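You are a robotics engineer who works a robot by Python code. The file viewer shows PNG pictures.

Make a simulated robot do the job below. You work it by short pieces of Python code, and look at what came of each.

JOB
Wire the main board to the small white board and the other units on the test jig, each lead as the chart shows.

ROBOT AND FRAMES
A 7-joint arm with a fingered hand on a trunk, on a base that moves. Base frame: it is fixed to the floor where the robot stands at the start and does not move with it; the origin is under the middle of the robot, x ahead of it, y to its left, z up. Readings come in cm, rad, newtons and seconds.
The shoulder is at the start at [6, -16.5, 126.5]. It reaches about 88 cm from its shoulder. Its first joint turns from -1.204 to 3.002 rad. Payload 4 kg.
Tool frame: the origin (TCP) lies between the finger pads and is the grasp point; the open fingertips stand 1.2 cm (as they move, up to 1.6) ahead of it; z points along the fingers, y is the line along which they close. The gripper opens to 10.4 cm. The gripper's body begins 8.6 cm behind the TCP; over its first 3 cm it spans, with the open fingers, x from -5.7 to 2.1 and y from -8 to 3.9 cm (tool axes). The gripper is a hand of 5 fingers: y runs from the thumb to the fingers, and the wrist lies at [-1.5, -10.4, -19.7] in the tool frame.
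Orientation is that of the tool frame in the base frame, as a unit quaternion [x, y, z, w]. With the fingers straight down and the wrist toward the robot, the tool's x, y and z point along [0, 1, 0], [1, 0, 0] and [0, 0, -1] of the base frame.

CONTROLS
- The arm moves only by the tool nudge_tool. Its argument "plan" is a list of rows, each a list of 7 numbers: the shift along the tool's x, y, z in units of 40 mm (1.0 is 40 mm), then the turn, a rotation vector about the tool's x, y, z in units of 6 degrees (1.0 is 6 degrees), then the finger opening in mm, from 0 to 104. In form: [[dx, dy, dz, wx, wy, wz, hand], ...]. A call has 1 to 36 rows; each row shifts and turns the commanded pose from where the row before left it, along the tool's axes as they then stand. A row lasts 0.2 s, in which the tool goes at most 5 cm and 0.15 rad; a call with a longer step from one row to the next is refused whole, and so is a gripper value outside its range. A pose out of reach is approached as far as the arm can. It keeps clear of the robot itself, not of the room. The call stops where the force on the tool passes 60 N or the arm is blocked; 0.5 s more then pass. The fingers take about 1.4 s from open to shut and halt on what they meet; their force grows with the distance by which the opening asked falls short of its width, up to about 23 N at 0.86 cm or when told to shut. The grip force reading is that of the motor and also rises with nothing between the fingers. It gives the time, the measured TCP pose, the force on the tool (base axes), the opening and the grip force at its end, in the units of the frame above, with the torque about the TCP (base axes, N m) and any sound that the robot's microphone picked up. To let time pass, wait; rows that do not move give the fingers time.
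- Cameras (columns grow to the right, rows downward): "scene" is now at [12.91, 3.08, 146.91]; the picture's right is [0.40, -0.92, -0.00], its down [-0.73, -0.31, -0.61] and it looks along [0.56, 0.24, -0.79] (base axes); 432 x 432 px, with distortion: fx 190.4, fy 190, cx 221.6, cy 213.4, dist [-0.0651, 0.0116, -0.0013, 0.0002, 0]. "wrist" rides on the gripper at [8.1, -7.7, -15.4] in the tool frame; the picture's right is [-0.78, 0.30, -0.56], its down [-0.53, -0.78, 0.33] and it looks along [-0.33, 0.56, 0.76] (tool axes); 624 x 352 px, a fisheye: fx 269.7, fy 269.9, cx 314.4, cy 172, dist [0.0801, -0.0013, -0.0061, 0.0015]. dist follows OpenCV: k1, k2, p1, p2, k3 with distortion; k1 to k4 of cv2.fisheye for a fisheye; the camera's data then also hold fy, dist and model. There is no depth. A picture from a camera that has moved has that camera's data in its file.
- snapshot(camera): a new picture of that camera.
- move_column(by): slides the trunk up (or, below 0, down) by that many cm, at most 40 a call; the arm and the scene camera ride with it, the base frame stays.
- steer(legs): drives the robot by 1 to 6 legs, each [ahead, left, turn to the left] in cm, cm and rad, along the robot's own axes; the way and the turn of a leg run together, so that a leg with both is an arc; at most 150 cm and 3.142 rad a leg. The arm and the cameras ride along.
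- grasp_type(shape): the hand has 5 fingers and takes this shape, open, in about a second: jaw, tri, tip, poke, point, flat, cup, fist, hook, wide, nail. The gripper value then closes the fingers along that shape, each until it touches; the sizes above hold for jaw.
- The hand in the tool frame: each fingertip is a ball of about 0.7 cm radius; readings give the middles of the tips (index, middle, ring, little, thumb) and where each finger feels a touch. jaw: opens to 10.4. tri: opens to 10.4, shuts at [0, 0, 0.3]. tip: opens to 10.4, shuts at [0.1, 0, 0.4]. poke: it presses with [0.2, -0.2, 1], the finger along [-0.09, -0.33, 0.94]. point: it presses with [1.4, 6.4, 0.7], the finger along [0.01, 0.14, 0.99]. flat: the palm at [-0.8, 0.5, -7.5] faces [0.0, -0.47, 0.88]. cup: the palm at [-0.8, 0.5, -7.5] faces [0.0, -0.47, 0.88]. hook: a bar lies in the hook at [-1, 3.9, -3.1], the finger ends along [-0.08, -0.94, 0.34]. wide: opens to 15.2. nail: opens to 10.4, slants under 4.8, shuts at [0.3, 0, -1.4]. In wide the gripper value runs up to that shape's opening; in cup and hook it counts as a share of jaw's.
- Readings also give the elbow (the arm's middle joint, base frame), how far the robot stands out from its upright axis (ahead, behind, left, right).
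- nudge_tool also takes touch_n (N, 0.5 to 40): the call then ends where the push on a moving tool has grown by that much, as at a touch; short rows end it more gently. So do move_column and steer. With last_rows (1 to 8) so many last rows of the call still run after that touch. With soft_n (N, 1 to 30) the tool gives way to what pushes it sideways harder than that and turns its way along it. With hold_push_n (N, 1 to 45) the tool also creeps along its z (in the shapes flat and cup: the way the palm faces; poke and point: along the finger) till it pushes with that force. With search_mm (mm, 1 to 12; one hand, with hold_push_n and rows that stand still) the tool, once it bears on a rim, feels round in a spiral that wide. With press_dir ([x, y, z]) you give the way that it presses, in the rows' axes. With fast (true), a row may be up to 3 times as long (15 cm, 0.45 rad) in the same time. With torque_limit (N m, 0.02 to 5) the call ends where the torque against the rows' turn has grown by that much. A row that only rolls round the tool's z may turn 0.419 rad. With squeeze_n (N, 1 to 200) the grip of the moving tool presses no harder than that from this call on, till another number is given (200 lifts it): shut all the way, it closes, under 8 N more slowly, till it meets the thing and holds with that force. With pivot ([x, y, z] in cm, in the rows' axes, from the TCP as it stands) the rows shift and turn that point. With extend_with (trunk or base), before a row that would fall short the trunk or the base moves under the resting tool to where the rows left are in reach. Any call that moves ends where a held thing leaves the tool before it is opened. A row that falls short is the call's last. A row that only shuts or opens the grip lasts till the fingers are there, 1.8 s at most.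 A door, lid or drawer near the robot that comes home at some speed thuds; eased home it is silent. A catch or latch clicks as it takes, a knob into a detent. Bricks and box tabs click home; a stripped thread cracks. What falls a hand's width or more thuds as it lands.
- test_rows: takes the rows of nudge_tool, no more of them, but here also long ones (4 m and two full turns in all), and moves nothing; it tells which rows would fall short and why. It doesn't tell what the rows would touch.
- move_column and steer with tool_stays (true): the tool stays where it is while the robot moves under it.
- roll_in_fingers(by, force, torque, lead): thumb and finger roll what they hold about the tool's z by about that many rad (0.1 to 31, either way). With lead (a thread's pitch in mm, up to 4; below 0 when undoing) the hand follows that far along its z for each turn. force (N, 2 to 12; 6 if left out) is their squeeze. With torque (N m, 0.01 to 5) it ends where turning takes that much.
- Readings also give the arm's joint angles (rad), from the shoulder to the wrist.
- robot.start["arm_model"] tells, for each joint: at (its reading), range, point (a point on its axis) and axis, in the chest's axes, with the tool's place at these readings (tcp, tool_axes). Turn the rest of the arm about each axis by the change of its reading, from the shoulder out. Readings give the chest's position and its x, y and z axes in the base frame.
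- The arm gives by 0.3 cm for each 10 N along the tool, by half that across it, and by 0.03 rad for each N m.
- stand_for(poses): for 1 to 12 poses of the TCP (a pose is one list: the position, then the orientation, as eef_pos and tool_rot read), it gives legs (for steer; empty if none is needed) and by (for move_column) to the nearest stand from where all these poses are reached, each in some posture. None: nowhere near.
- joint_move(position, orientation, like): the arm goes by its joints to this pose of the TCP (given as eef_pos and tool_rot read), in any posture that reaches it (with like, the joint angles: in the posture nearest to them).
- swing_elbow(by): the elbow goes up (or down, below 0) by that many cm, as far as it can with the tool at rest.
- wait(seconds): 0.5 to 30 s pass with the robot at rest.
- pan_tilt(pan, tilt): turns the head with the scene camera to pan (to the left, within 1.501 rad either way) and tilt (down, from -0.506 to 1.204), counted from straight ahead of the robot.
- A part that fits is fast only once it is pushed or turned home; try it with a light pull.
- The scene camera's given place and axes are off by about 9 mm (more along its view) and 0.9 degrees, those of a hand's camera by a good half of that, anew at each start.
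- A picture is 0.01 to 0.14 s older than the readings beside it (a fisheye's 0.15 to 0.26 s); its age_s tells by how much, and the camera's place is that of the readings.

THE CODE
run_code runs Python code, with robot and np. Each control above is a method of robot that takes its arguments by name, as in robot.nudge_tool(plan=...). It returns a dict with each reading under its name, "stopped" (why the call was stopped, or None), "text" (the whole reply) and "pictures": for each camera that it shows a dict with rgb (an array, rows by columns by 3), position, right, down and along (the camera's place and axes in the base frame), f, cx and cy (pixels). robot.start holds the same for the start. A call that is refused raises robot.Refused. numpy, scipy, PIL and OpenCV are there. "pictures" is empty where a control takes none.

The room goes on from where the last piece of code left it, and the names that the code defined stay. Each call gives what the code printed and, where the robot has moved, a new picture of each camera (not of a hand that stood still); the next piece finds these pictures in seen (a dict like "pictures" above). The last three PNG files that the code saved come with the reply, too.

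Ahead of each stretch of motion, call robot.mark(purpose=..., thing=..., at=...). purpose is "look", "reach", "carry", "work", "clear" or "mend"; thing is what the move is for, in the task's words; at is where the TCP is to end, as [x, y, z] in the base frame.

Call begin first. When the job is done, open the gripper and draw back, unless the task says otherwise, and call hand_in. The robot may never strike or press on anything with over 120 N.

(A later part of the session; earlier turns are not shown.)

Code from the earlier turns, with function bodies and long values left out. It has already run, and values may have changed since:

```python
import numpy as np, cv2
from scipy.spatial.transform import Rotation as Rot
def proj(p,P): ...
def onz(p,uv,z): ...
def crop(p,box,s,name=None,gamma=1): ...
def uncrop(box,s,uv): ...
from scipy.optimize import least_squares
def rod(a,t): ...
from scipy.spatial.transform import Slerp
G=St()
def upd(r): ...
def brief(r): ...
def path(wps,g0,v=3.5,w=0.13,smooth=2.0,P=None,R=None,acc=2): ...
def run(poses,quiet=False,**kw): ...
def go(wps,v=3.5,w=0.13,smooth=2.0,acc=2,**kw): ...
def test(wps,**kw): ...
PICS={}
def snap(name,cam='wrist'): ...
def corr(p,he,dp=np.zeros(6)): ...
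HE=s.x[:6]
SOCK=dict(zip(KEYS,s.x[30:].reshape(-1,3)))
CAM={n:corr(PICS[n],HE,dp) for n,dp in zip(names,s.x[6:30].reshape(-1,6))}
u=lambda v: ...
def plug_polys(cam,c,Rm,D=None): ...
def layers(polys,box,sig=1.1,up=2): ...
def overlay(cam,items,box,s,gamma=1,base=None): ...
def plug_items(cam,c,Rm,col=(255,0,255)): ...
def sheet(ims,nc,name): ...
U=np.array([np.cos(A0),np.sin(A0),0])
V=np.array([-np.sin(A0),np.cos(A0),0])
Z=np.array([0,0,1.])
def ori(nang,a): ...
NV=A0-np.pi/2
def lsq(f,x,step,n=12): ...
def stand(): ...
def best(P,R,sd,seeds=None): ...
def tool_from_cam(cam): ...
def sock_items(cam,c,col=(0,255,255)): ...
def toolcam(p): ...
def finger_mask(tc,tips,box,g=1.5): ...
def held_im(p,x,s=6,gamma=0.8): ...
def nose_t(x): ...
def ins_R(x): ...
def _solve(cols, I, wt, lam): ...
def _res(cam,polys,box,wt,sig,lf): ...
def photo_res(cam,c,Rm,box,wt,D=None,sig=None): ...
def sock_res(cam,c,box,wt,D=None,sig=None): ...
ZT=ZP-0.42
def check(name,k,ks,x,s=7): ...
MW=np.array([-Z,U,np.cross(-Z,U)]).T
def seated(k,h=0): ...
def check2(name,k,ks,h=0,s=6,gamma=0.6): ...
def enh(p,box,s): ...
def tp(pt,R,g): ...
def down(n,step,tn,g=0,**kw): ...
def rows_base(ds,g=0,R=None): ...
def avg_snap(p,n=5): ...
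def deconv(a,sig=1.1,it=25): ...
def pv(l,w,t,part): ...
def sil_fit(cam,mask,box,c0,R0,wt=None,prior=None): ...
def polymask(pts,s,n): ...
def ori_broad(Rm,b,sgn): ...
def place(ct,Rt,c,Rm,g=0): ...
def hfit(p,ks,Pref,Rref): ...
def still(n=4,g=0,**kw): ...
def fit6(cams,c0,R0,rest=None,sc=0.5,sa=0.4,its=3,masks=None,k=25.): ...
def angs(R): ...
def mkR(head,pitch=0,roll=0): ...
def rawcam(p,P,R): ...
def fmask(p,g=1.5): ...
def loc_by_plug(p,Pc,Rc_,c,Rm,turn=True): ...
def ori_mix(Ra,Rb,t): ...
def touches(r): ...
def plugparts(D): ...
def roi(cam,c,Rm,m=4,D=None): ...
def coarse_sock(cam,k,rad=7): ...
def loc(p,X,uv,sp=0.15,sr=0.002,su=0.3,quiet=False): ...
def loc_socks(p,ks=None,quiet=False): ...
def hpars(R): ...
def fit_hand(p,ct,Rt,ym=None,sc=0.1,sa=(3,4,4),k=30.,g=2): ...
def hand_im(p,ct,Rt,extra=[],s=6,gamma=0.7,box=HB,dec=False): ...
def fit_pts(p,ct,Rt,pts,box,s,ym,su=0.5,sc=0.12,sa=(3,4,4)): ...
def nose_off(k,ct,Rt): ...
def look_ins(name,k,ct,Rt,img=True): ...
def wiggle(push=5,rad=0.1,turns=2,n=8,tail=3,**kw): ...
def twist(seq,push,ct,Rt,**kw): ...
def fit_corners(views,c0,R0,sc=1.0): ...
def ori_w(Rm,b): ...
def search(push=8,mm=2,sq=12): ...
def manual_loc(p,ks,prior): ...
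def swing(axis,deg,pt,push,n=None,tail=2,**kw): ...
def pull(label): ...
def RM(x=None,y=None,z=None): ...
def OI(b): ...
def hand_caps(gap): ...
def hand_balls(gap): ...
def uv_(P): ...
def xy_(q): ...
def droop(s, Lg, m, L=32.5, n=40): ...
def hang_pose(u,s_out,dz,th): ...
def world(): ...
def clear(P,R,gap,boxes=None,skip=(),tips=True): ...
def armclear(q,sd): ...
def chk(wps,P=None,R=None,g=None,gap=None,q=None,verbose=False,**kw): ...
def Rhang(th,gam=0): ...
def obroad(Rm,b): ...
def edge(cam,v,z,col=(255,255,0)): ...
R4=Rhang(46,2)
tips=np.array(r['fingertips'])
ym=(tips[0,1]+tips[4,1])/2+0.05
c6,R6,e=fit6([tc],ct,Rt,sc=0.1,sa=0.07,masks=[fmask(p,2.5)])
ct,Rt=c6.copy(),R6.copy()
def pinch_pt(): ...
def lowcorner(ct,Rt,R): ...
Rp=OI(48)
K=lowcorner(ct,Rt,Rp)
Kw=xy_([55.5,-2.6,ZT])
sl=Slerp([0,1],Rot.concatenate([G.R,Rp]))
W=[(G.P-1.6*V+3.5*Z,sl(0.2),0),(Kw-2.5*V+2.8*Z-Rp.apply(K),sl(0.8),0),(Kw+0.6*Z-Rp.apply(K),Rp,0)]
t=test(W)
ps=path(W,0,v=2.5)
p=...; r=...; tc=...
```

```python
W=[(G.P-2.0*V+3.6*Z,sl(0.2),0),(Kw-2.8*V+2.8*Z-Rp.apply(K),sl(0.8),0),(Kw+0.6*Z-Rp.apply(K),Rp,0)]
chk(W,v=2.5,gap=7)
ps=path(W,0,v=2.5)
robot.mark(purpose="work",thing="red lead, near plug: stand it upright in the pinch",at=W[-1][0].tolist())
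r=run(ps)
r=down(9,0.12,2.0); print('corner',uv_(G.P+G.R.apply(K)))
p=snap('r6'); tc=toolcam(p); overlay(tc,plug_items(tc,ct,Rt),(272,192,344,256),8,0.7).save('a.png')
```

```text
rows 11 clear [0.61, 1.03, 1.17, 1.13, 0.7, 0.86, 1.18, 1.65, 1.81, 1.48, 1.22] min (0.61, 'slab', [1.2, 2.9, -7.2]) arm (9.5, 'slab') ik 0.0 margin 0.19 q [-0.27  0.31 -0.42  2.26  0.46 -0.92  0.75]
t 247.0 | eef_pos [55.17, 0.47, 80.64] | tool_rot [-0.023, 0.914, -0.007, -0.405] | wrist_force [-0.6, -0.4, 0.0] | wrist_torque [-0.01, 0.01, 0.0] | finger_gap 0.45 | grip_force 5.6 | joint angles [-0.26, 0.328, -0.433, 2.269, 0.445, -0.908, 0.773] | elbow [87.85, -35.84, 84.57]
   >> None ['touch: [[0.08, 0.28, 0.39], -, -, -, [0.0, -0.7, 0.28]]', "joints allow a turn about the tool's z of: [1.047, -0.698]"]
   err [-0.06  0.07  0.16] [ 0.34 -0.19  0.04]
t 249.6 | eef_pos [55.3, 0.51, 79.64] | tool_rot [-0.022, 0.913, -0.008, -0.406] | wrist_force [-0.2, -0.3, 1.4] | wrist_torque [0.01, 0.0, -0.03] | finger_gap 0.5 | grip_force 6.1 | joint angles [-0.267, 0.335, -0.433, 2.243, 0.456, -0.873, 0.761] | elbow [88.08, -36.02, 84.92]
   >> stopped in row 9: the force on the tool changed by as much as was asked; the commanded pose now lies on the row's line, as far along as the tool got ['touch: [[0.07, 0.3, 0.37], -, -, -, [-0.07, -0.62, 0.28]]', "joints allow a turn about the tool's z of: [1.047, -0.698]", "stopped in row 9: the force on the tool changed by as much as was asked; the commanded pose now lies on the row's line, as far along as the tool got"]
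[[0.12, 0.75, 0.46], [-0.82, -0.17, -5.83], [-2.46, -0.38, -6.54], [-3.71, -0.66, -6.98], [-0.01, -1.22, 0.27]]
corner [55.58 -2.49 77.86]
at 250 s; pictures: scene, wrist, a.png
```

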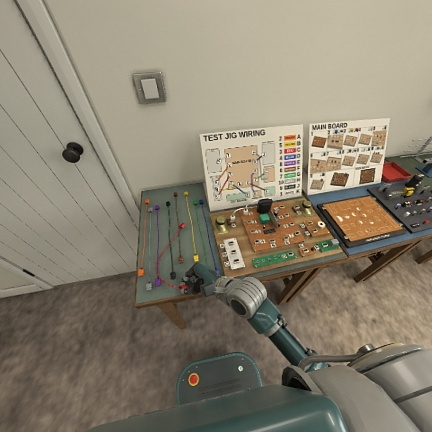

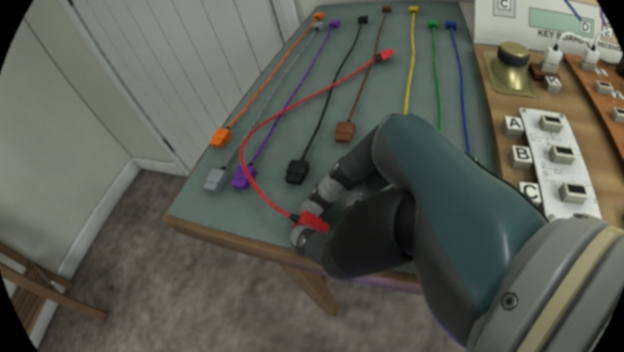

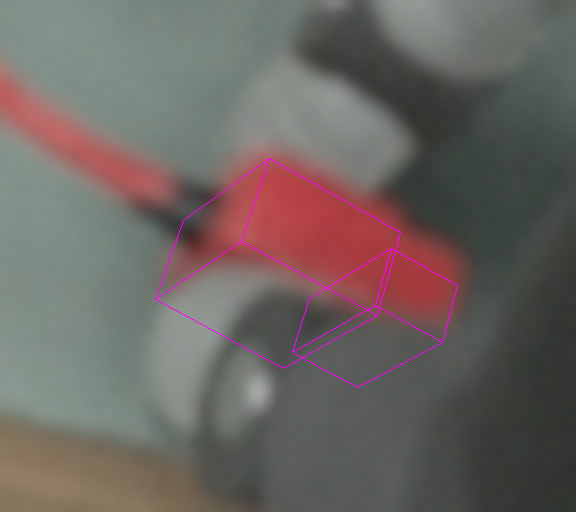

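```python
pin=pinch_pt(); print(pin)
def spin(ct,Rt,pin,deg):
    Q=rod(np.array([0,1.,0]),np.radians(deg)); return pin+Q@(ct-pin),Q@Rt
def bang(Rt): return np.degrees(np.arctan2(-Rt[0,0],Rt[2,0]))
c_,R_=spin(ct,Rt,pin,-10); c_[1]=pin[1]
c7,R7,e=fit6([tc],c_,R_,sc=0.07,sa=0.1,masks=[fmask(p,2.5)]); print(c7,R7,bang(R7),e)
K=lowcorner(c7,R7,G.R); print(uv_(G.P+G.R.apply(K)),uv_(G.P+G.R.apply(pin)))
overlay(tc,plug_items(tc,c7,R7),(272,192,344,256),8,0.7).save('a.png')
```

```text
[ 0.06 -0.18  0.36]
[-0.1  -0.19  0.42] [[-0.96  0.29 -0.02]
 [ 0.02  0.01 -1.  ]
 [-0.29 -0.96 -0.02]] 107.0929975312044 3.2508129838056883
[55.85 -2.25 77.97] [54.95 -2.27 79.44]
at 250 s; pictures: a.png
```

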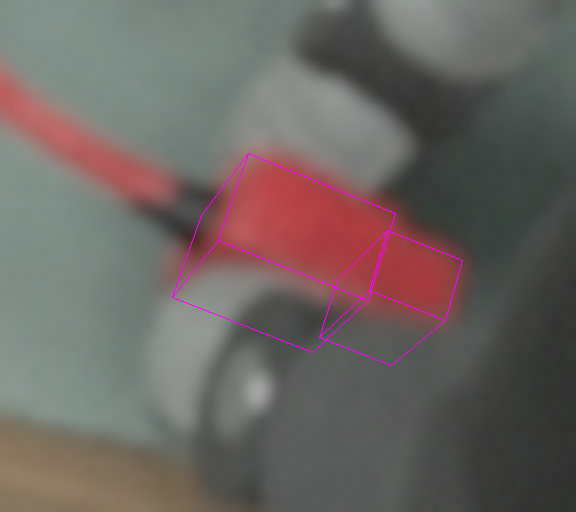

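```python
ct,Rt=c7.copy(),R7.copy(); K=lowcorner(ct,Rt,G.R)
def OY(b,yaw): return Rot.from_rotvec(np.radians(yaw)*Z)*OI(b)
for vv in (-2.3,-3.0):
  for yaw in (0,-15,-25,-35,-45):
    o=[]
    for b in (54,60,66,72,78):
        R_=OY(b,yaw); P_=xy_([55.8,vv,ZT])-R_.apply(K); cl=clear(P_,R_,7,tips=False); o.append((b,cl[0]))
    print(vv,yaw,o)
for yaw in (-25,-35):
    R_=OY(66,yaw); P_=xy_([55.8,-2.8,ZT])-R_.apply(K)
    W=[(P_,R_,0),tp(xy_([56.5,-3,ZT+1.6]),OY(20,yaw),0)]; chk(W,gap=7); print(test(W))
```

```text
-2.3 0 [(54, 0.03), (60, -0.6), (66, -1.24), (72, -1.87), (78, -2.48)]
-2.3 -15 [(54, 0.03), (60, -0.6), (66, -1.24), (72, -1.87), (78, -2.48)]
-2.3 -25 [(54, 0.03), (60, -0.6), (66, -1.24), (72, -1.87), (78, -1.93)]
-2.3 -35 [(54, 0.03), (60, -0.58), (66, -0.78), (72, -0.82), (78, -1.05)]
-2.3 -45 [(54, 0.52), (60, 0.26), (66, -0.13), (72, -0.59), (78, -1.05)]
-3.0 0 [(54, 0.03), (60, -0.6), (66, -1.24), (72, -1.87), (78, -2.48)]
-3.0 -15 [(54, 0.03), (60, -0.6), (66, -1.24), (72, -1.87), (78, -2.36)]
-3.0 -25 [(54, 0.03), (60, -0.6), (66, -1.14), (72, -1.17), (78, -1.23)]
-3.0 -35 [(54, 0.32), (60, -0.03), (66, -0.13), (72, -0.59), (78, -1.05)]
-3.0 -45 [(54, 0.76), (60, 0.32), (66, -0.13), (72, -0.57), (78, -0.79)]
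rows 13 clear [0.39, 0.14, -0.26, -0.67, -0.91, -0.67, 0.03, 0.7, 0.7, 0.7, 0.71, 0.72, 0.72] min (-0.91, 'slab', [-4.4, 1.6, -4.7]) arm (10.7, 'slab') ik 0.0 margin 0.05 q [-0.51 -0.35 -0.52  2.32 -0.63 -1.22  0.63]
every row is in reach
fingertips at the last pose, as now bent (base frame): [[56.8, 0.3, 79.8], [59.2, -1.7, 85.3], [60.8, -2.5, 85.4], [61.9, -3.2, 85.4], [56.1, -1.5, 79.8]]
rows 14 clear [0.39, 0.23, -0.09, -0.41, -0.74, -0.71, -0.23, 0.32, 0.7, 0.69, 0.7, 0.71, 0.72, 0.72] min (-0.74, 'slab', [-4.4, 1.6, -4.7]) arm (10.7, 'slab') ik 0.0 margin 0.05 q [-0.51 -0.35 -0.59  2.28 -0.82 -1.25  0.87]
every row is in reach
fingertips at the last pose, as now bent (base frame): [[56.9, 0.3, 79.8], [59.0, -2.1, 85.3], [60.3, -3.2, 85.4], [61.3, -4.1, 85.4], [56.0, -1.4, 79.8]]
at 252 s; pictures: scene, wrist
```

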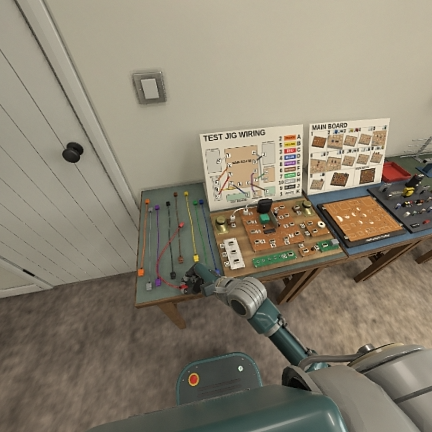

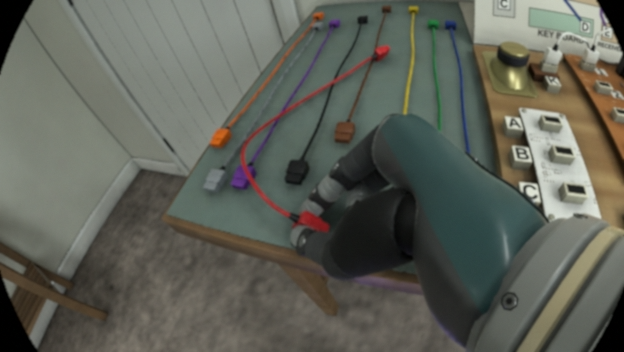

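```python
def erect_poses(ct,Rt,pin,lean0,lean1,n,extra=0):
    """arc about the low nose corner; returns poses and final (ct,Rt)"""
    K=lowcorner(ct,Rt,G.R); Kw=G.P+G.R.apply(K); pw=G.P+G.R.apply(pin); ax=G.R.apply([0,1.,0]); ax[2]=0; ax/=np.linalg.norm(ax)
    l=G.R.apply(Rt[:,0]); al=np.degrees(np.arctan2(l@np.cross(ax,Z),-l[2]))+extra; poses=[]
    for i in range(1,n+1):
        f=i/n; Q=Rot.from_rotvec(np.radians(al*f)*ax); dl=np.interp(f,[0,0.12,0.4,1],[0,lean0,lean0,lean1]); R_=Rot.from_rotvec(np.radians(dl)*ax)*G.R
        poses.append((Kw+Q.apply(pw-Kw)-R_.apply(pin),R_,0))
    return poses,spin(ct,Rt,pin,al-lean1),al
ps,(c_e,R_e),al=erect_poses(ct,Rt,pin,3,-5,11); print(al,bang(R_e),[uv_(p_+r_.apply(pin)).round(2).tolist() for p_,r_,g_ in ps[::2]],np.degrees(np.arcsin(ps[1][1].apply([0,0,1.])@-U)))
r=run(ps+[ps[-1]],hold_push_n=3,press_dir=G.R.inv().apply([0,0,-1.]).tolist(),squeeze_n=5); print(r['fingertips'])
p=snap('r7'); tc=toolcam(p); pin=pinch_pt(); print(uv_(G.P+G.R.apply(pin)))
overlay(tc,plug_items(tc,c_e,R_e),(272,192,344,256),8,0.7).save('a.png')
```

```text
59.153236223199045 42.93976130800536 [[55.1, -2.27, 79.51], [55.4, -2.27, 79.63], [55.72, -2.27, 79.68], [56.04, -2.27, 79.68], [56.35, -2.27, 79.61], [56.65, -2.27, 79.49]] 50.943829719873115
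t 254.7 | eef_pos [56.92, 0.58, 79.51] | tool_rot [-0.021, 0.93, -0.005, -0.366] | wrist_force [-0.1, 0.1, 1.6] | wrist_torque [-0.02, 0.03, -0.04] | finger_gap 0.24 | grip_force 4.9 | joint angles [-0.26, 0.353, -0.422, 2.279, 0.4, -0.951, 0.77] | elbow [88.54, -35.44, 84.92]
   >> None ['touch: [[0.08, 0.27, 0.51], -, -, -, [0.18, -0.73, 0.27]]', "joints allow a turn about the tool's z of: [1.047, -0.698]"]
   err [-0.06 -0.01 -0.21] [ 0.16  0.02 -0.24]
[[0.07, 0.78, 0.55], [-0.82, -0.17, -5.83], [-2.6, -0.42, -6.37], [-3.75, -0.52, -6.87], [0.07, -1.37, 0.32]]
[56.54 -2.34 79.24]
at 255 s; pictures: scene, wrist, a.png
```

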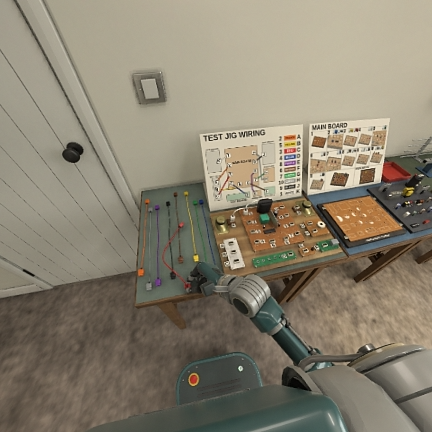

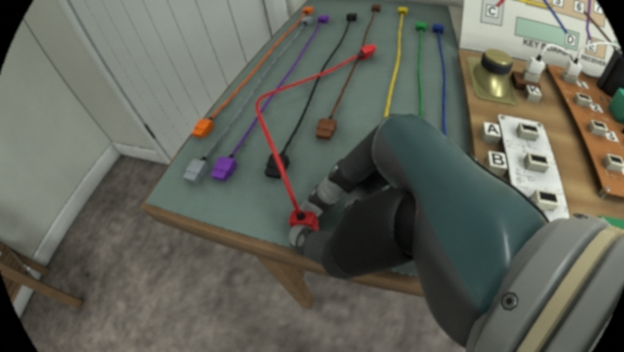

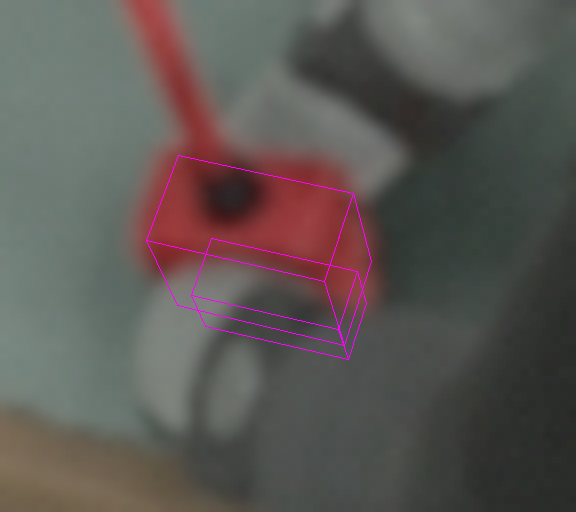

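```python
c_=c_e.copy(); c_[1]=pin[1]
c8,R8,e=fit6([tc],c_,R_e,sc=0.12,sa=0.1,masks=[fmask(p,2.5)]); print(c8,R8,bang(R8),e)
print('pin in plug',R8.T@(pin-c8)); print('l world',uv_(G.R.apply(R8[:,0])),'nose',uv_(G.P+G.R.apply(c8+1.39*R8[:,0])))
cam,ob=loc_socks(p); print(tool_from_cam(cam)[0]-G.P)
sheet([overlay(tc,plug_items(tc,c8,R8),(272,192,336,256),8,0.7),crop(deconv(avg_snap(p,3),it=10),(272,192,336,256),8,gamma=0.7)],2,'a.png')
```

```text
[ 0.11 -0.2   0.52] [[-0.78 -0.62 -0.08]
 [-0.01  0.14 -0.99]
 [ 0.63 -0.77 -0.12]] 51.30667244802447 2.9152676135209656
pin in plug [-0.02  0.08  0.06]
l world [ 0.15 -0.01 -0.99] nose [56.65 -2.3  77.83]
loc d [0. 0. 0.] {}
[ 0.09 -0.07 -0.02]
at 255 s; pictures: a.png
```

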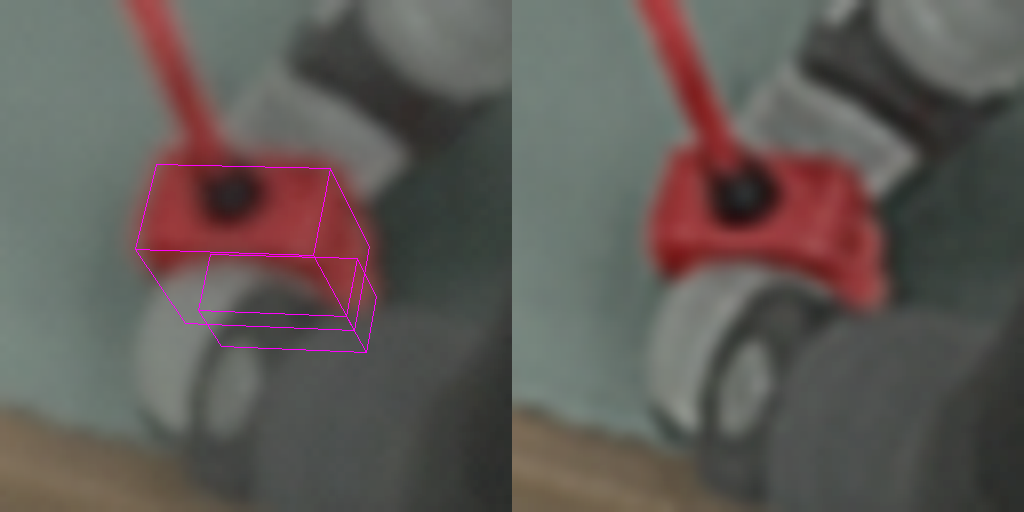

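```python
ct,Rt=c8.copy(),R8.copy()
def erect_poses(ct,Rt,pin,prof,n,extra=0,fa=1.0):
    K=lowcorner(ct,Rt,G.R); Kw=G.P+G.R.apply(K); pw=G.P+G.R.apply(pin); ax=G.R.apply([0,1.,0]); ax[2]=0; ax/=np.linalg.norm(ax)
    l=G.R.apply(Rt[:,0]); al=np.degrees(np.arctan2(l@np.cross(ax,Z),-l[2])); poses=[]
    for i in range(1,n+1):
        f=i/n; Q=Rot.from_rotvec(np.radians((al+extra)*min(1,f/fa))*ax); dl=np.interp(f,*prof); R_=Rot.from_rotvec(np.radians(dl)*ax)*G.R
        poses.append((Kw+Q.apply(pw-Kw)-R_.apply(pin),R_,0))
    return poses,spin(ct,Rt,pin,al-prof[1][-1]),al
ps,(c_e,R_e),al=erect_poses(ct,Rt,pin,([0,1],[0,-23]),6,extra=2,fa=0.6); print(al,bang(R_e))
pd=ps[2][1].inv().apply([0,0,-1.]).tolist()
r=run(ps+[ps[-1]],hold_push_n=3,press_dir=pd,squeeze_n=6); print(r['fingertips'])
p=snap('r8'); tc=toolcam(p); pin=pinch_pt(); print(uv_(G.P+G.R.apply(pin)))
c_=c_e.copy(); c_[1]=pin[1]
c9,R9,e=fit6([tc],c_,R_e,sc=0.1,sa=0.08,masks=[fmask(p,2.5)]); print(c9,R9,bang(R9),e)
print('pin in plug',R9.T@(pin-c9)); print('l world',uv_(G.R.apply(R9[:,0])),'w',uv_(G.R.apply(R9[:,1])),'nose',uv_(G.P+G.R.apply(c9+1.39*R9[:,0])))
sheet([overlay(tc,plug_items(tc,c9,R9),(272,192,336,256),8,0.7),crop(deconv(avg_snap(p,3),it=10),(272,192,336,256),8,gamma=0.7)],2,'a.png')
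```

```text
8.349566559971667 19.9571058880528
t 256.4 | eef_pos [57.11, 0.53, 79.42] | tool_rot [-0.024, 0.985, 0.0, -0.173] | wrist_force [-0.6, 0.2, 4.0] | wrist_torque [-0.01, 0.06, 0.02] | finger_gap 0.27 | grip_force 5.9 | joint angles [-0.127, 0.229, -0.607, 2.327, -0.037, -1.377, 0.75] | elbow [84.14, -31.6, 83.22]
   >> None ['touch: [[0.08, 0.21, 0.31], -, -, -, [-0.02, -0.73, 0.32]]', "joints allow a turn about the tool's z of: [0.873, -5.76]"]
   err [ 0.06 -0.06 -0.08] [ 0.16 -0.04  0.12]
[[0.21, 0.4, 0.37], [-0.82, -0.17, -5.83], [-2.55, -0.47, -6.5], [-3.72, -0.59, -6.98], [-0.12, -0.96, 0.21]]
[56.93 -2.38 79.16]
[ 0.16 -0.21  0.5 ] [[-0.42 -0.9  -0.14]
 [ 0.05  0.13 -0.99]
 [ 0.91 -0.42 -0.01]] 24.684363416416026 1.6053514321720617
pin in plug [-0.14  0.19  0.04]
l world [ 0.08  0.05 -1.  ] w [0.99 0.13 0.09] nose [56.87 -2.28 77.62]
at 256 s; pictures: scene, wrist, a.png
```

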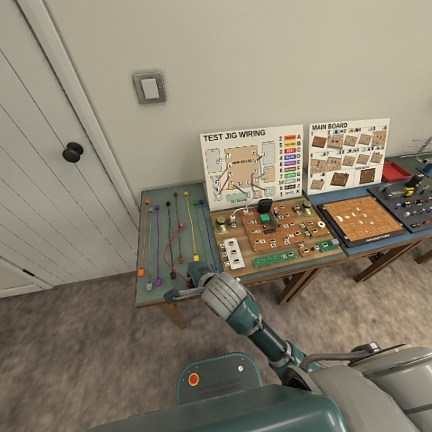

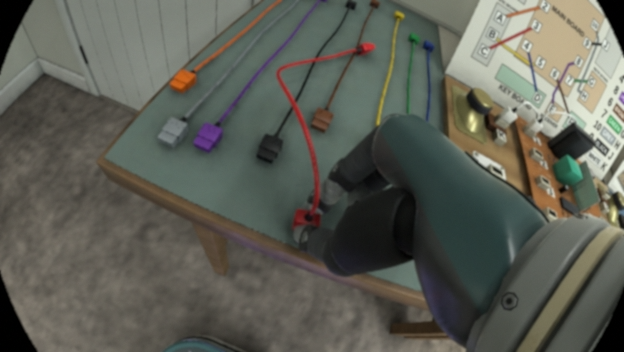

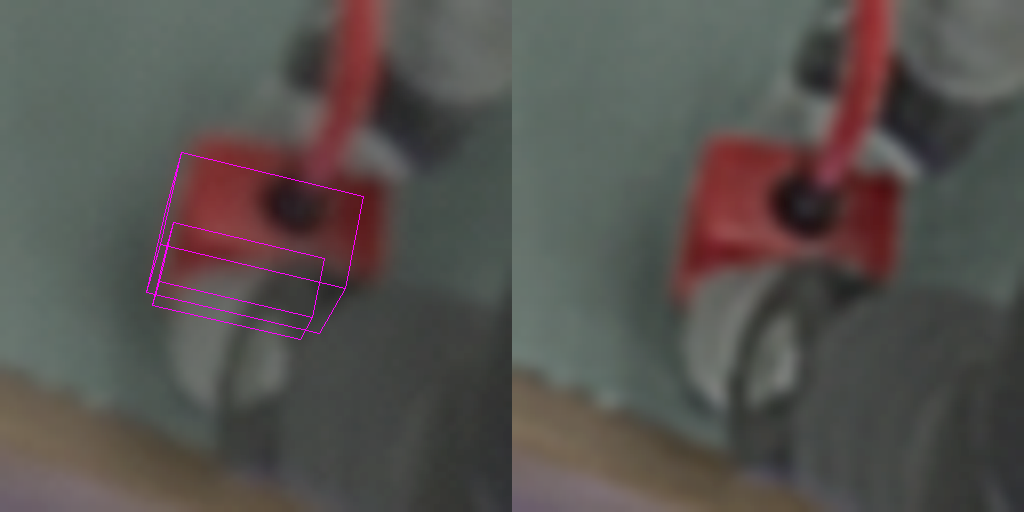

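```python
r_=robot.snapshot(camera='wrist'); print(r_['text'])
src='''
def thumb_mask(box,dx=0,dy=0,g=0):
    x0,y0,x1,y1=box; m=np.ones((352*4,624*4),np.uint8); o=np.array([dx,dy])
    cv2.circle(m,tuple(int(v) for v in (np.array([303.3,235.5])+o)*4),int((11+g)*4),0,-1)
    cv2.line(m,tuple(int(v) for v in (np.array([317,240.5])+o)*4),tuple(int(v) for v in (np.array([345,252])+o)*4),0,int((13.5+g)*8))
    return cv2.resize(m[y0*4:y1*4,x0*4:x1*4].astype(np.float32),(x1-x0,y1-y0),interpolation=cv2.INTER_AREA)
def fit_grip(p,ct,Rt,cab,ym=None,sc=0.12,sa=(6,4,5),k=25.,th=(0,0,0.5),img=None,lw=None):
    """cab: pixel on the lead a little way from the plug; sa: sd (deg) about length, width, thickness"""
    tc=toolcam(p); c,R=np.array(ct,float),np.array(Rt)
    if img is not None: tc=dict(tc); tc['rgb']=img
    if ym is not None: c[1]=ym
    for it in range(3):
        P=plug_polys(tc,c,R); uv=np.vstack([q for l,q in P]); m=4 if it<2 else 3
        box=(int(uv[:,0].min())-m-2,int(uv[:,1].min())-m-2,int(uv[:,0].max())+m+4,int(uv[:,1].max())+m+4)
        a=((1-layers(P,box,0.3)[0])>0.3).astype(np.uint8); wt=cv2.dilate(a,cv2.getStructuringElement(cv2.MORPH_ELLIPSE,(2*m+1,2*m+1))).astype(float)
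        q0=proj(tc,c-R[:,0]*1.2)[0]; d=np.array(cab)-q0; d/=np.linalg.norm(d)
        wt=cv2.line(wt,tuple(int(round(v)) for v in q0+5*d-box[:2]),tuple(int(round(v)) for v in q0+30*d-box[:2]),0,7)*thumb_mask(box,*th)
        def f(x):
            c_=c+x[:3]; R_=R@Rot.from_rotvec(x[3:]).as_matrix(); d=c_-ct
            return np.r_[photo_res(tc,c_,R_,box,wt)/k,d[0]/sc,d[2]/sc,(c_[1]-ym)/0.06 if ym is not None else d[1]/sc,Rot.from_matrix(np.array(Rt).T@R_).as_rotvec(degrees=True)/np.array(sa)]
        x,e=lsq(f,np.zeros(6),[.005]*3+[.008]*3,8); c=c+x[:3]; R=R@Rot.from_rotvec(x[3:]).as_matrix()
    print('held c',c,'b %.1f tilt %.1f twist %.1f'%(bang(R),np.degrees(np.arcsin(R[1,0])),np.degrees(np.arcsin(R[1,1]))),'nose',c+1.39*R[:,0],'e %.1f'%(e*k))
    return c,R,(box,wt)
def grip_im(p,ct,Rt,extra=[],name='a.png',box=(272,192,336,256)):
    tc=toolcam(p); d=deconv(avg_snap(p,3),it=10)
    sheet([overlay(tc,[((0,255,255) if l==1 else (255,0,255),uv) for l,uv in plug_polys(tc,ct,Rt)]+extra,box,8,0.7,base=d),crop(d,box,8,gamma=0.7)],2,name)
'''
open('lib12.py','w').write(src); exec(src)
c9,R9,(bx,wt)=fit_grip(p,c_e,R_e,(317,192),ym=-0.24)
print('l world',uv_(G.R.apply(R9[:,0])),'w',uv_(G.R.apply(R9[:,1])),'nose',uv_(G.P+G.R.apply(c9+1.39*R9[:,0])))
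grip_im(p,c9,R9)
crop((p['rgb'][bx[1]:bx[3],bx[0]:bx[2]]*(0.4+0.6*wt[...,None])).astype(np.uint8),(0,0,bx[2]-bx[0],bx[3]-bx[1]),10,'b.png',0.6)
```

```text
taken
held c [-0.13 -0.12  0.36] b 28.0 tilt -0.7 twist 11.9 nose [-0.78 -0.14  1.59] e 6.0
l world [ 0.14 -0.   -0.99] w [0.97 0.21 0.14] nose [57.26 -2.28 77.66]
at 256 s; pictures: a.png, b.png
```

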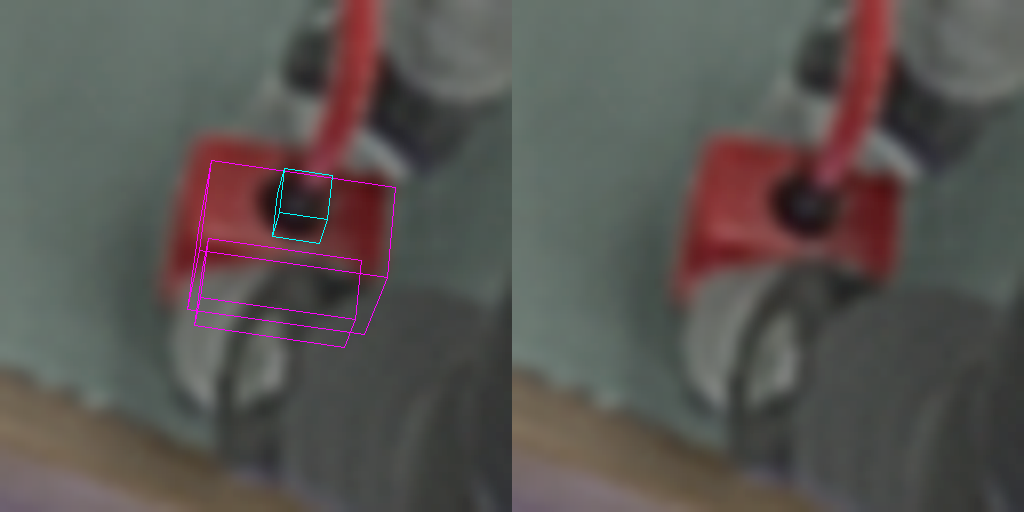

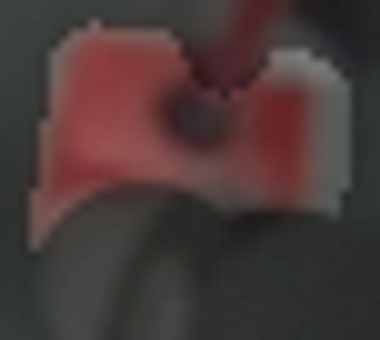

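```python
def fit_pts(p,ct,Rt,pts,ym,box=(272,192,336,256),s=8,su=0.5,sc=0.2,sa=(6,4,5),sy=0.06):
    tc=toolcam(p); uvs=uncrop(box,s,[b for a,b in pts]); Xs=np.array([a for a,b in pts])
    def f(x):
        R=Rt@Rot.from_rotvec(x[3:]).as_matrix(); c=ct+x[:3]
        return np.r_[((proj(tc,c+Xs@R.T)-uvs)/su).ravel(),x[0]/sc,x[2]/sc,(c[1]-ym)/sy,np.degrees(x[3:])/np.array(sa)]
    s_=least_squares(f,np.zeros(6)); c=ct+s_.x[:3]; R=Rt@Rot.from_rotvec(s_.x[3:]).as_matrix()
    print('held c',c,'b %.1f tilt %.1f twist %.1f'%(bang(R),np.degrees(np.arcsin(R[1,0])),np.degrees(np.arcsin(R[1,1]))),'nose',c+1.39*R[:,0],(s_.fun[:2*len(pts)]*su).round(1)); return c,R
def BK(w,t): return pv(-1,w,t,'b')
# w=+1: picture right, t=+1: thumb side
pts=[(BK(-1,-1),(203,140)),(BK(1,-1),(388,180)),(BK(1,1),(375,270)),(BK(-1,1),(186,232)),(pv(1,-1,1,'b'),(168,297)),(pv(0.4,0,0,'r'),(297,199))]
c9,R9=fit_pts(p,c_e,R_e,pts,-0.24)
print('pin in plug',R9.T@(np.array([0.05,-0.2,0.35])-c9)); print('l world',uv_(G.R.apply(R9[:,0])),'w',uv_(G.R.apply(R9[:,1])),'nose',uv_(G.P+G.R.apply(c9+1.39*R9[:,0])))
grip_im(p,c9,R9)
```

```text
held c [ 0.12 -0.19  0.19] b 24.4 tilt -1.0 twist 10.0 nose [-0.46 -0.22  1.46] [ 0.   0.6 -0.1  0.3  0.   0.4  0.1  0.5 -0.2 -0.4 -0.  -1.2]
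pin in plug [ 0.17 -0.    0.01]
l world [ 0.08 -0.01 -1.  ] w [0.98 0.17 0.08] nose [57.   -2.36 77.89]
at 256 s; pictures: a.png
```

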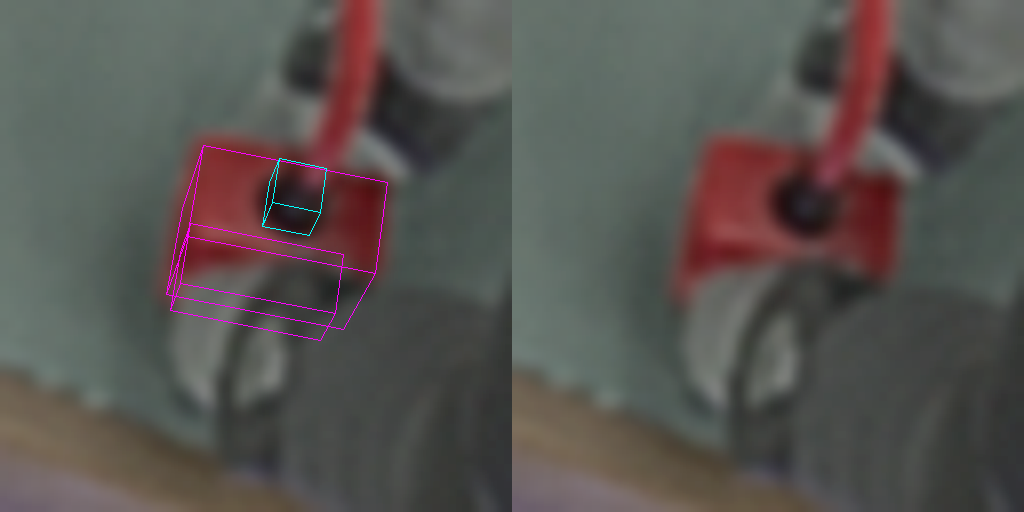

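```python
ct,Rt=c9.copy(),R9.copy()
sheet([crop(PICS[n],b,8,gamma=0.8) for n,b in [('r6',(355,30,415,80)),('r7',(337,27,397,77)),('r8',(337,22,397,72))]],3,'a.png')
cam=corr(p,HE); print(onz(cam,[(367,47)],78.7))
sd0=stand()
def reach(P,R,sd):
    e,q,el=best(P,R,sd,[G.q,np.array([0.5,1.0,-0.8,1.5,0,-1,0.]),np.array([-0.3,0.5,-0.4,2,0.5,-1,0.7])]); return round(e,1)
for back in (0,8,14):
    sd=(sd0[0],sd0[1]-back,sd0[2],sd0[3])
    print('back',back)
    for nm,P_,R_ in [('hi74',[74,-7,103],OI(15)),('hi85',[85,-7,103],OI(15)),('hi95',[95,-6,103],OI(15)),('hi55',[55,-7,103],OI(15)),('lo76',[76,-8,88],OI(15)),('J',SOCK['J']+Z,OI(20)),('10',SOCK['10']+Z,OI(20)),('2',SOCK['2']+Z,OI(20)),('F',SOCK['F']+Z,OI(20)),('or35',[41.6,8.3,79.3],ori(NV,35)),('or15',[41.6,8.3,79.3],ori(NV,15)),('hangC',[73,-3,60],OI(25)),('hangE',[97,-2,59],OI(25))]:
        print(nm,reach(np.array(P_,float),R_,sd),end='; ')
    print()
```

```text
[[55.63 26.02 78.7 ]]
back 0
hi74 10.5; hi85 5.8; hi95 0.0; hi55 5.1; lo76 9.4; J 0.0; 10 0.0; 2 0.0; F 0.0; or35 0.0; or15 0.0; hangC 0.0; hangE 0.0; 
back 8
hi74 4.5; hi85 1.1; hi95 0.0; hi55 0.6; lo76 3.9; J 0.0; 10 0.0; 2 0.0; F 0.0; or35 1.4; or15 0.0; hangC 0.0; hangE 0.0; 
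back 14
hi74 0.0; hi85 0.0; hi95 0.0; hi55 0.0; lo76 0.0; J 2.3; 10 0.9; 2 0.0; F 0.0; or35 5.6; or15 0.5; hangC 0.0; hangE 0.0;
at 256 s; pictures: a.png
```

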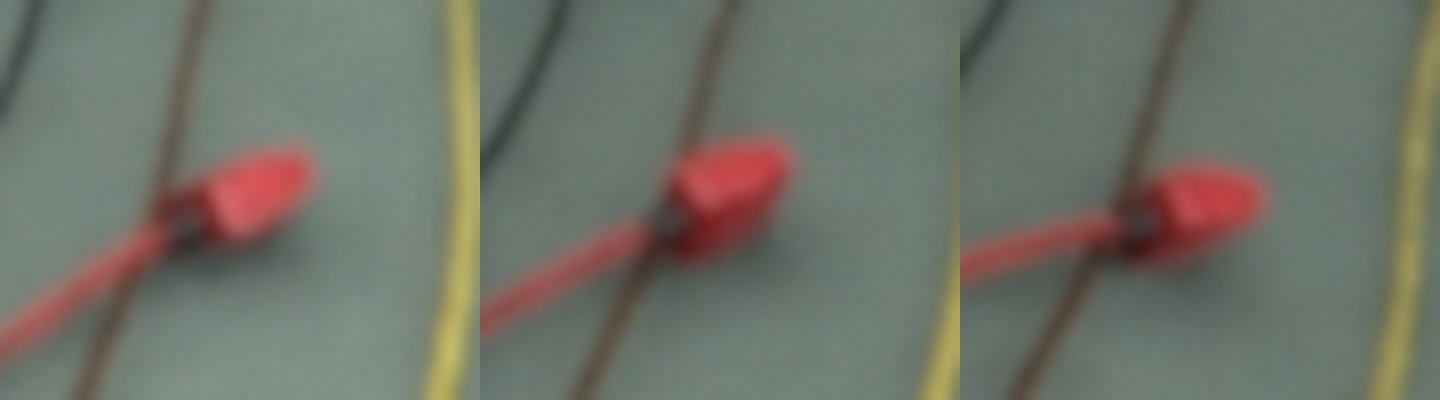

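```python
for k in ['C','B','A','3','2','5','4']:
    print(k,[(b,reach(SOCK[k]+Z,OI(b),sd0)) for b in (20,0,-15,-25,-35)])
for P_ in ([58,16,79.5],[58,8,79.5],[52,5,79.5],[64,16,79.5],[77.5,14,80.6]):
    print(P_,[(b,reach(np.array(P_,float),OI(b),sd0)) for b in (40,20,0,-15,-25,-35)])
for k in ['C','3']:
    for b in (-15,-25): print(k,b,test([(SOCK[k]+3*Z,OI(b),0)]).split('\n')[0])
```

```text
C [(20, np.float64(0.0)), (0, np.float64(0.0)), (-15, np.float64(0.0)), (-25, np.float64(0.0)), (-35, np.float64(0.0))]
B [(20, np.float64(0.0)), (0, np.float64(0.0)), (-15, np.float64(0.0)), (-25, np.float64(0.0)), (-35, np.float64(0.0))]
A [(20, np.float64(0.0)), (0, np.float64(0.0)), (-15, np.float64(0.0)), (-25, np.float64(0.0)), (-35, np.float64(0.0))]
3 [(20, np.float64(0.0)), (0, np.float64(0.0)), (-15, np.float64(0.0)), (-25, np.float64(0.0)), (-35, np.float64(0.0))]
2 [(20, np.float64(0.0)), (0, np.float64(0.0)), (-15, np.float64(0.0)), (-25, np.float64(0.0)), (-35, np.float64(0.0))]
5 [(20, np.float64(0.0)), (0, np.float64(0.0)), (-15, np.float64(0.0)), (-25, np.float64(0.0)), (-35, np.float64(0.0))]
4 [(20, np.float64(0.0)), (0, np.float64(0.0)), (-15, np.float64(0.0)), (-25, np.float64(0.0)), (-35, np.float64(0.0))]
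[58, 16, 79.5] [(40, np.float64(0.0)), (20, np.float64(0.0)), (0, np.float64(0.0)), (-15, np.float64(0.0)), (-25, np.float64(0.0)), (-35, np.float64(0.0))]
[58, 8, 79.5] [(40, np.float64(0.0)), (20, np.float64(0.0)), (0, np.float64(0.0)), (-15, np.float64(0.0)), (-25, np.float64(0.0)), (-35, np.float64(0.0))]
[52, 5, 79.5] [(40, np.float64(0.0)), (20, np.float64(0.0)), (0, np.float64(0.0)), (-15, np.float64(0.0)), (-25, np.float64(0.0)), (-35, np.float64(0.0))]
[64, 16, 79.5] [(40, np.float64(0.0)), (20, np.float64(0.0)), (0, np.float64(0.0)), (-15, np.float64(0.0)), (-25, np.float64(0.0)), (-35, np.float64(0.0))]
[77.5, 14, 80.6] [(40, np.float64(0.0)), (20, np.float64(0.0)), (0, np.float64(0.0)), (-15, np.float64(0.0)), (-25, np.float64(0.0)), (-35, np.float64(0.0))]
C -15 every row is in reach
C -25 every row is in reach
3 -15 every row is in reach
3 -25 every row is in reach
at 256 s; pictures: scene, wrist
```

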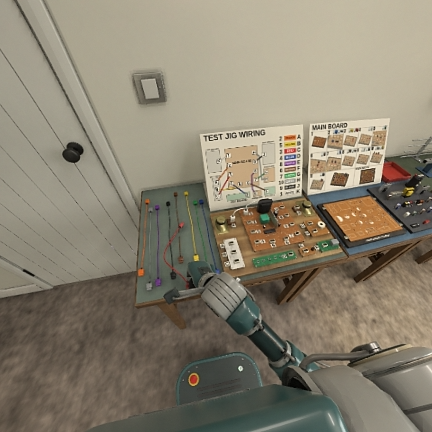

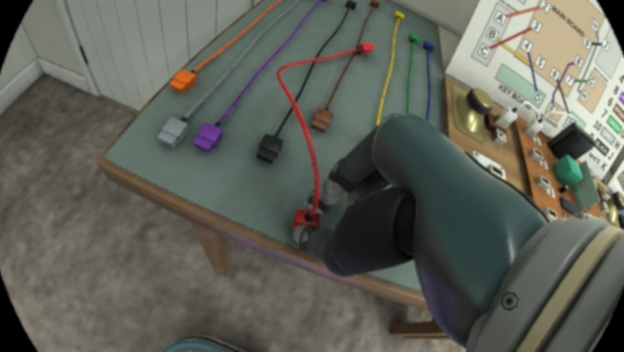

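```python
k='3'
Rt_=Rt@Rot.from_rotvec(np.radians([0,0,0])).as_matrix()
hv=place(ct,Rt,seated(k,0.71+0.9),MW); print(hv[1].as_quat())
W=[(G.P+6*Z+2*U+2*V,G.R,0),(np.array([69,10,94.]),hv[1],0),(hv[0]+3*Z-1*U,hv[1],0),hv]
chk(W,gap=7,smooth=3); t=test(W); print(t)
robot.mark(purpose="carry",thing="red lead, plug to socket 3",at=place(ct,Rt,seated(k),MW)[0].tolist())
r=run(path(W,0,v=3.2,smooth=3),squeeze_n=9); print(r['fingertips'])
p=snap('r9'); cam,ob=loc_socks(p); CAM['r9']=cam; print(tool_from_cam(cam)[0]-G.P)
grip_im(p,ct,Rt,extra=sock_items(cam,SOCK[k],(255,255,0)))
```

```text
[ 0.06  0.98  0.02 -0.21]
rows 14 clear [0.82, 3.08, 5.58, 7.88, 9, 9, 9, 9, 9, 7.65, 6.5, 3.96, 1.98, 1.2] min (0.82, 'slab', [0.0, -1.2, 0.4]) arm (11.2, 'keys') ik 0.0 margin 0.08 q [ 0.1   0.39  0.14  2.    0.65 -1.38  0.37]
every row is in reach
fingertips at the last pose, as now bent (base frame): [[81.4, 16.6, 83.1], [84.8, 15.5, 88.2], [86.5, 15.0, 88.1], [87.8, 14.7, 88.1], [81.5, 15.3, 83.0]]
t 260.4 | eef_pos [81.55, 16.13, 83.35] | tool_rot [0.061, 0.976, 0.021, -0.209] | wrist_force [0.0, -0.1, 0.9] | wrist_torque [0.01, 0.03, -0.02] | finger_gap 0.1 | grip_force 9.0 | joint angles [0.093, 0.386, 0.133, 2.014, 0.639, -1.379, 0.375] | elbow [90.32, -23.81, 85.28]
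   >> None ['touch: [[0.22, 0.39, 0.42], -, -, -, [0.06, -0.61, 0.21]]', "joints allow a turn about the tool's z of: [1.047, -3.491]"]
   err [-0.22  0.08 -0.23] [-0.15 -0.16 -0.04]
[[0.22, 0.42, 0.36], [-0.82, -0.17, -5.83], [-2.55, -0.47, -6.5], [-3.72, -0.59, -6.98], [0.06, -0.78, 0.23]]
loc d [ 0.1   0.03 -0.04] {'4': 0.2, '5': 0.2, 'A': 0.1, 'B': 0.1, 'C': 0.1}
[ 0.18  0.04 -0.14]
at 262 s; pictures: scene, wrist, a.png
```

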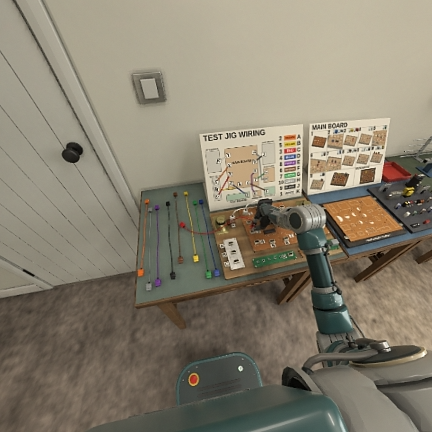

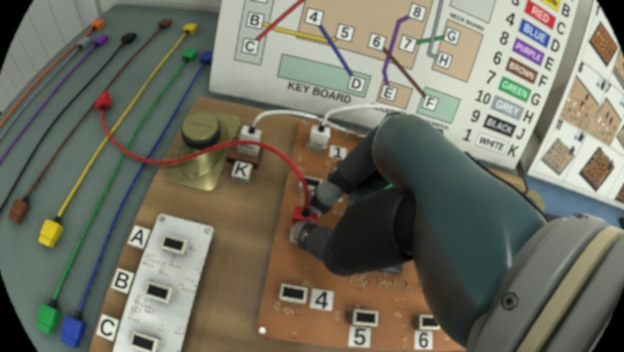

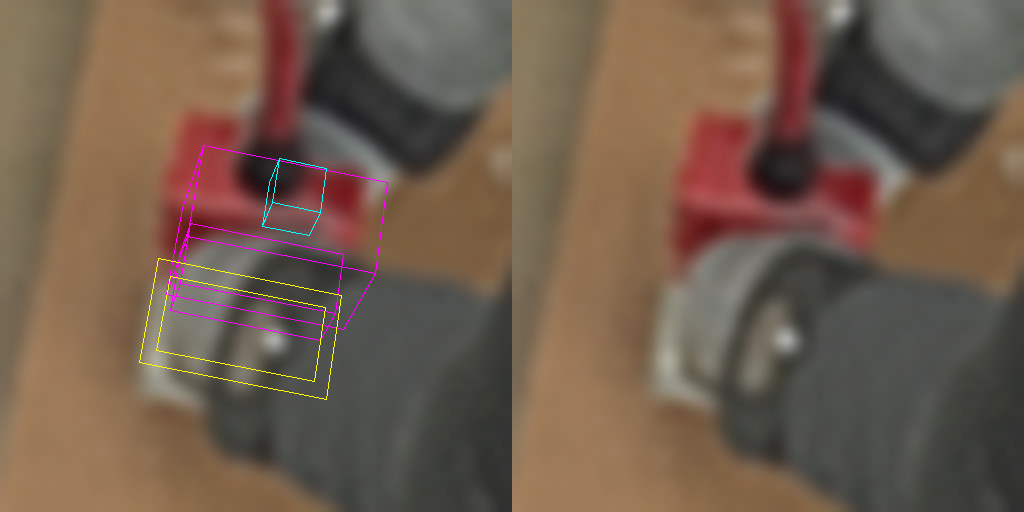

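```python
d=deconv(avg_snap(p,6),it=20); crop(d,(284,198,324,234),24,'b.png',0.7)
pts=[(BK(-1,-1),(190,120)),(BK(1,-1),(365,165)),(BK(1,1),(355,245)),(BK(-1,1),(172,203)),(pv(1,-1,1,'b'),(165,266)),(pv(0.4,0,0,'r'),(272,165))]
c9,R9=fit_pts(p,ct+np.array([0.1,0.13,0]),Rt,pts,-0.11,sc=0.1)
G.P,G.R=tool_from_cam(cam); print(nose_off(k,c9,R9),uv_(G.R.apply(R9[:,0])),uv_(G.R.apply(R9[:,1])))
grip_im(p,c9,R9,extra=sock_items(cam,SOCK[k],(255,255,0)))
```

```text
held c [ 0.27 -0.03  0.22] b 29.8 tilt -0.1 twist 6.1 nose [-0.42 -0.04  1.43] [-0.1 -0.2  1.  -0.6 -0.1  0.6 -0.7  0.4 -0.4  0.4  0.3 -0.3]
[-0.01  0.3   0.58] [ 0.1 -0.  -1. ] [ 0.99 -0.07  0.1 ]
at 264 s; pictures: b.png, a.png
```

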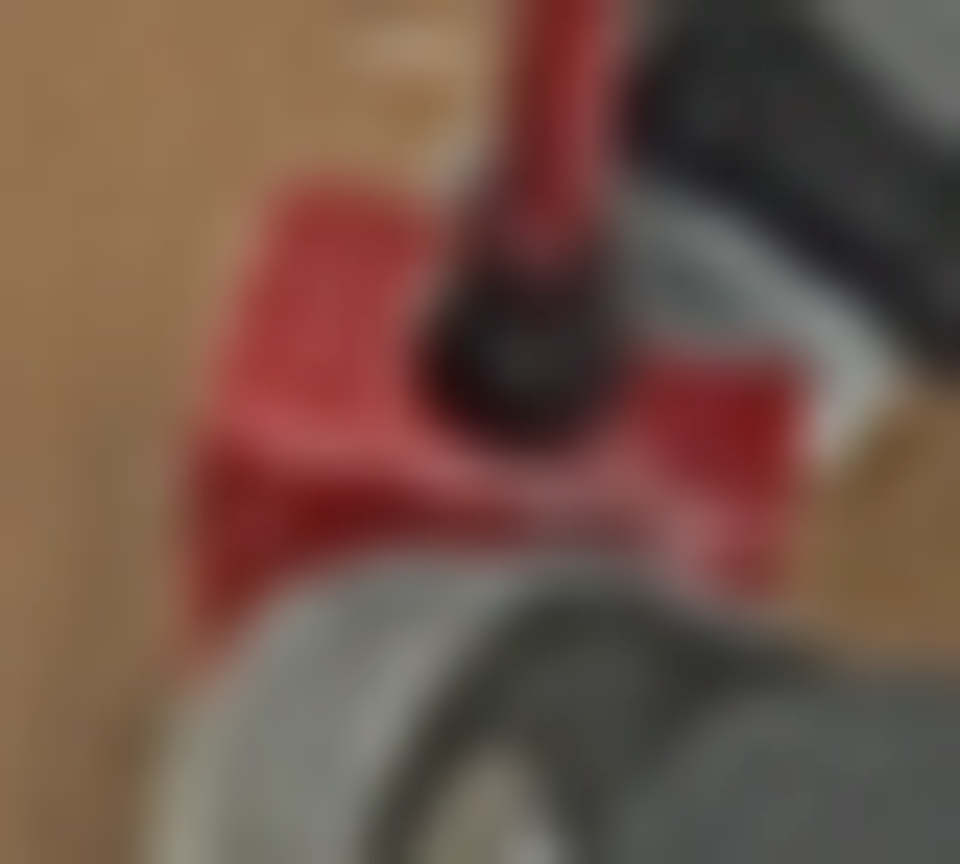

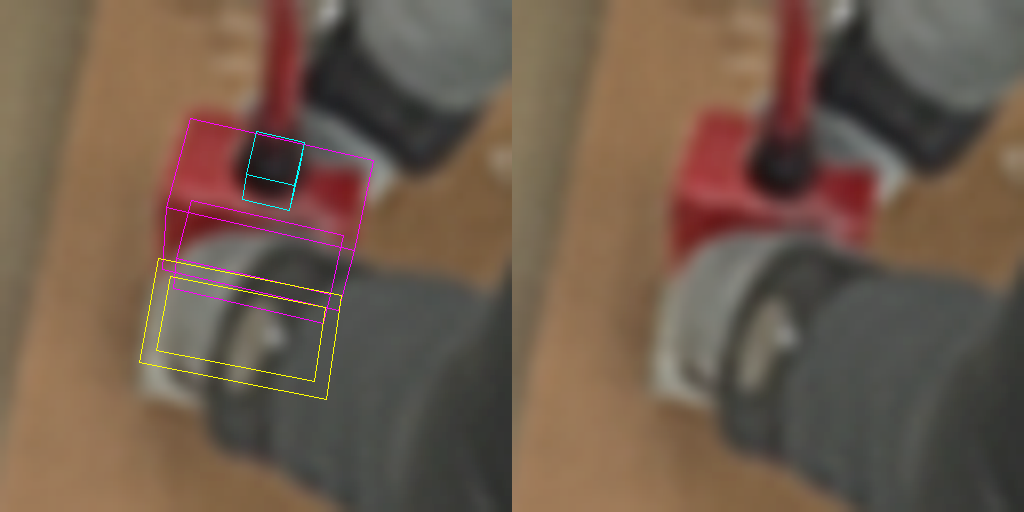

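```python
ct=c9.copy(); Rt=Slerp([0,1],Rot.from_matrix(np.array([Rt,R9])))(0.7).as_matrix()
w1=place(ct,Rt,seated(k,0.71+0.3),MW); print(clear(w1[0],w1[1],5))
robot.mark(purpose="work",thing="red lead, plug into socket 3",at=place(ct,Rt,seated(k),MW)[0].tolist())
P0=G.P.copy(); Pm=np.array(G.r['eef_pos']); r=go([w1],v=0.5,quiet=True); print('moved',G.P-Pm,w1[0]-P0)
r=down(10,0.08,2.5)
p=snap('r10'); cam,ob=loc_socks(p); CAM['r10']=cam; G.P,G.R=tool_from_cam(cam); print('nose',nose_off(k,ct,Rt))
grip_im(p,ct,Rt,extra=sock_items(cam,SOCK[k],(255,255,0)))
```

```text
(0.59, 'S3', [0.0, -1.0, 0.4])
moved [ 0.23 -0.23 -0.42] [ 0.17 -0.28 -0.3 ]
t 267.9 | eef_pos [81.8, 15.88, 82.32] | tool_rot [0.038, 0.968, 0.012, -0.246] | wrist_force [-0.1, -0.1, 0.5] | wrist_torque [-0.02, 0.0, 0.01] | finger_gap 0.08 | grip_force 9.0 | joint angles [0.073, 0.391, 0.175, 1.958, 0.766, -1.34, 0.302] | elbow [90.79, -24.51, 85.31]
   >> stopped in row 10: the force on the tool changed by as much as was asked; the commanded pose now lies on the row's line, as far along as the tool got ['touch: [[0.16, 0.44, 0.32], -, -, -, [0.09, -0.62, 0.31]]', "joints allow a turn about the tool's z of: [1.222, -3.316]", "stopped in row 10: the force on the tool changed by as much as was asked; the commanded pose now lies on the row's line, as far along as the tool got"]
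[[0.15, 0.57, 0.44], [-0.82, -0.17, -5.83], [-2.55, -0.47, -6.5], [-3.72, -0.59, -6.98], [0.06, -0.78, 0.23]]
loc d [ 0.01 -0.01 -0.02] {'2': 0.1, '4': 0.4, '5': 0.2, 'A': 0.1, 'B': 0.0, 'C': 0.1}
nose [-0.04 -0.05 -0.29]
at 268 s; pictures: scene, wrist, a.png
```

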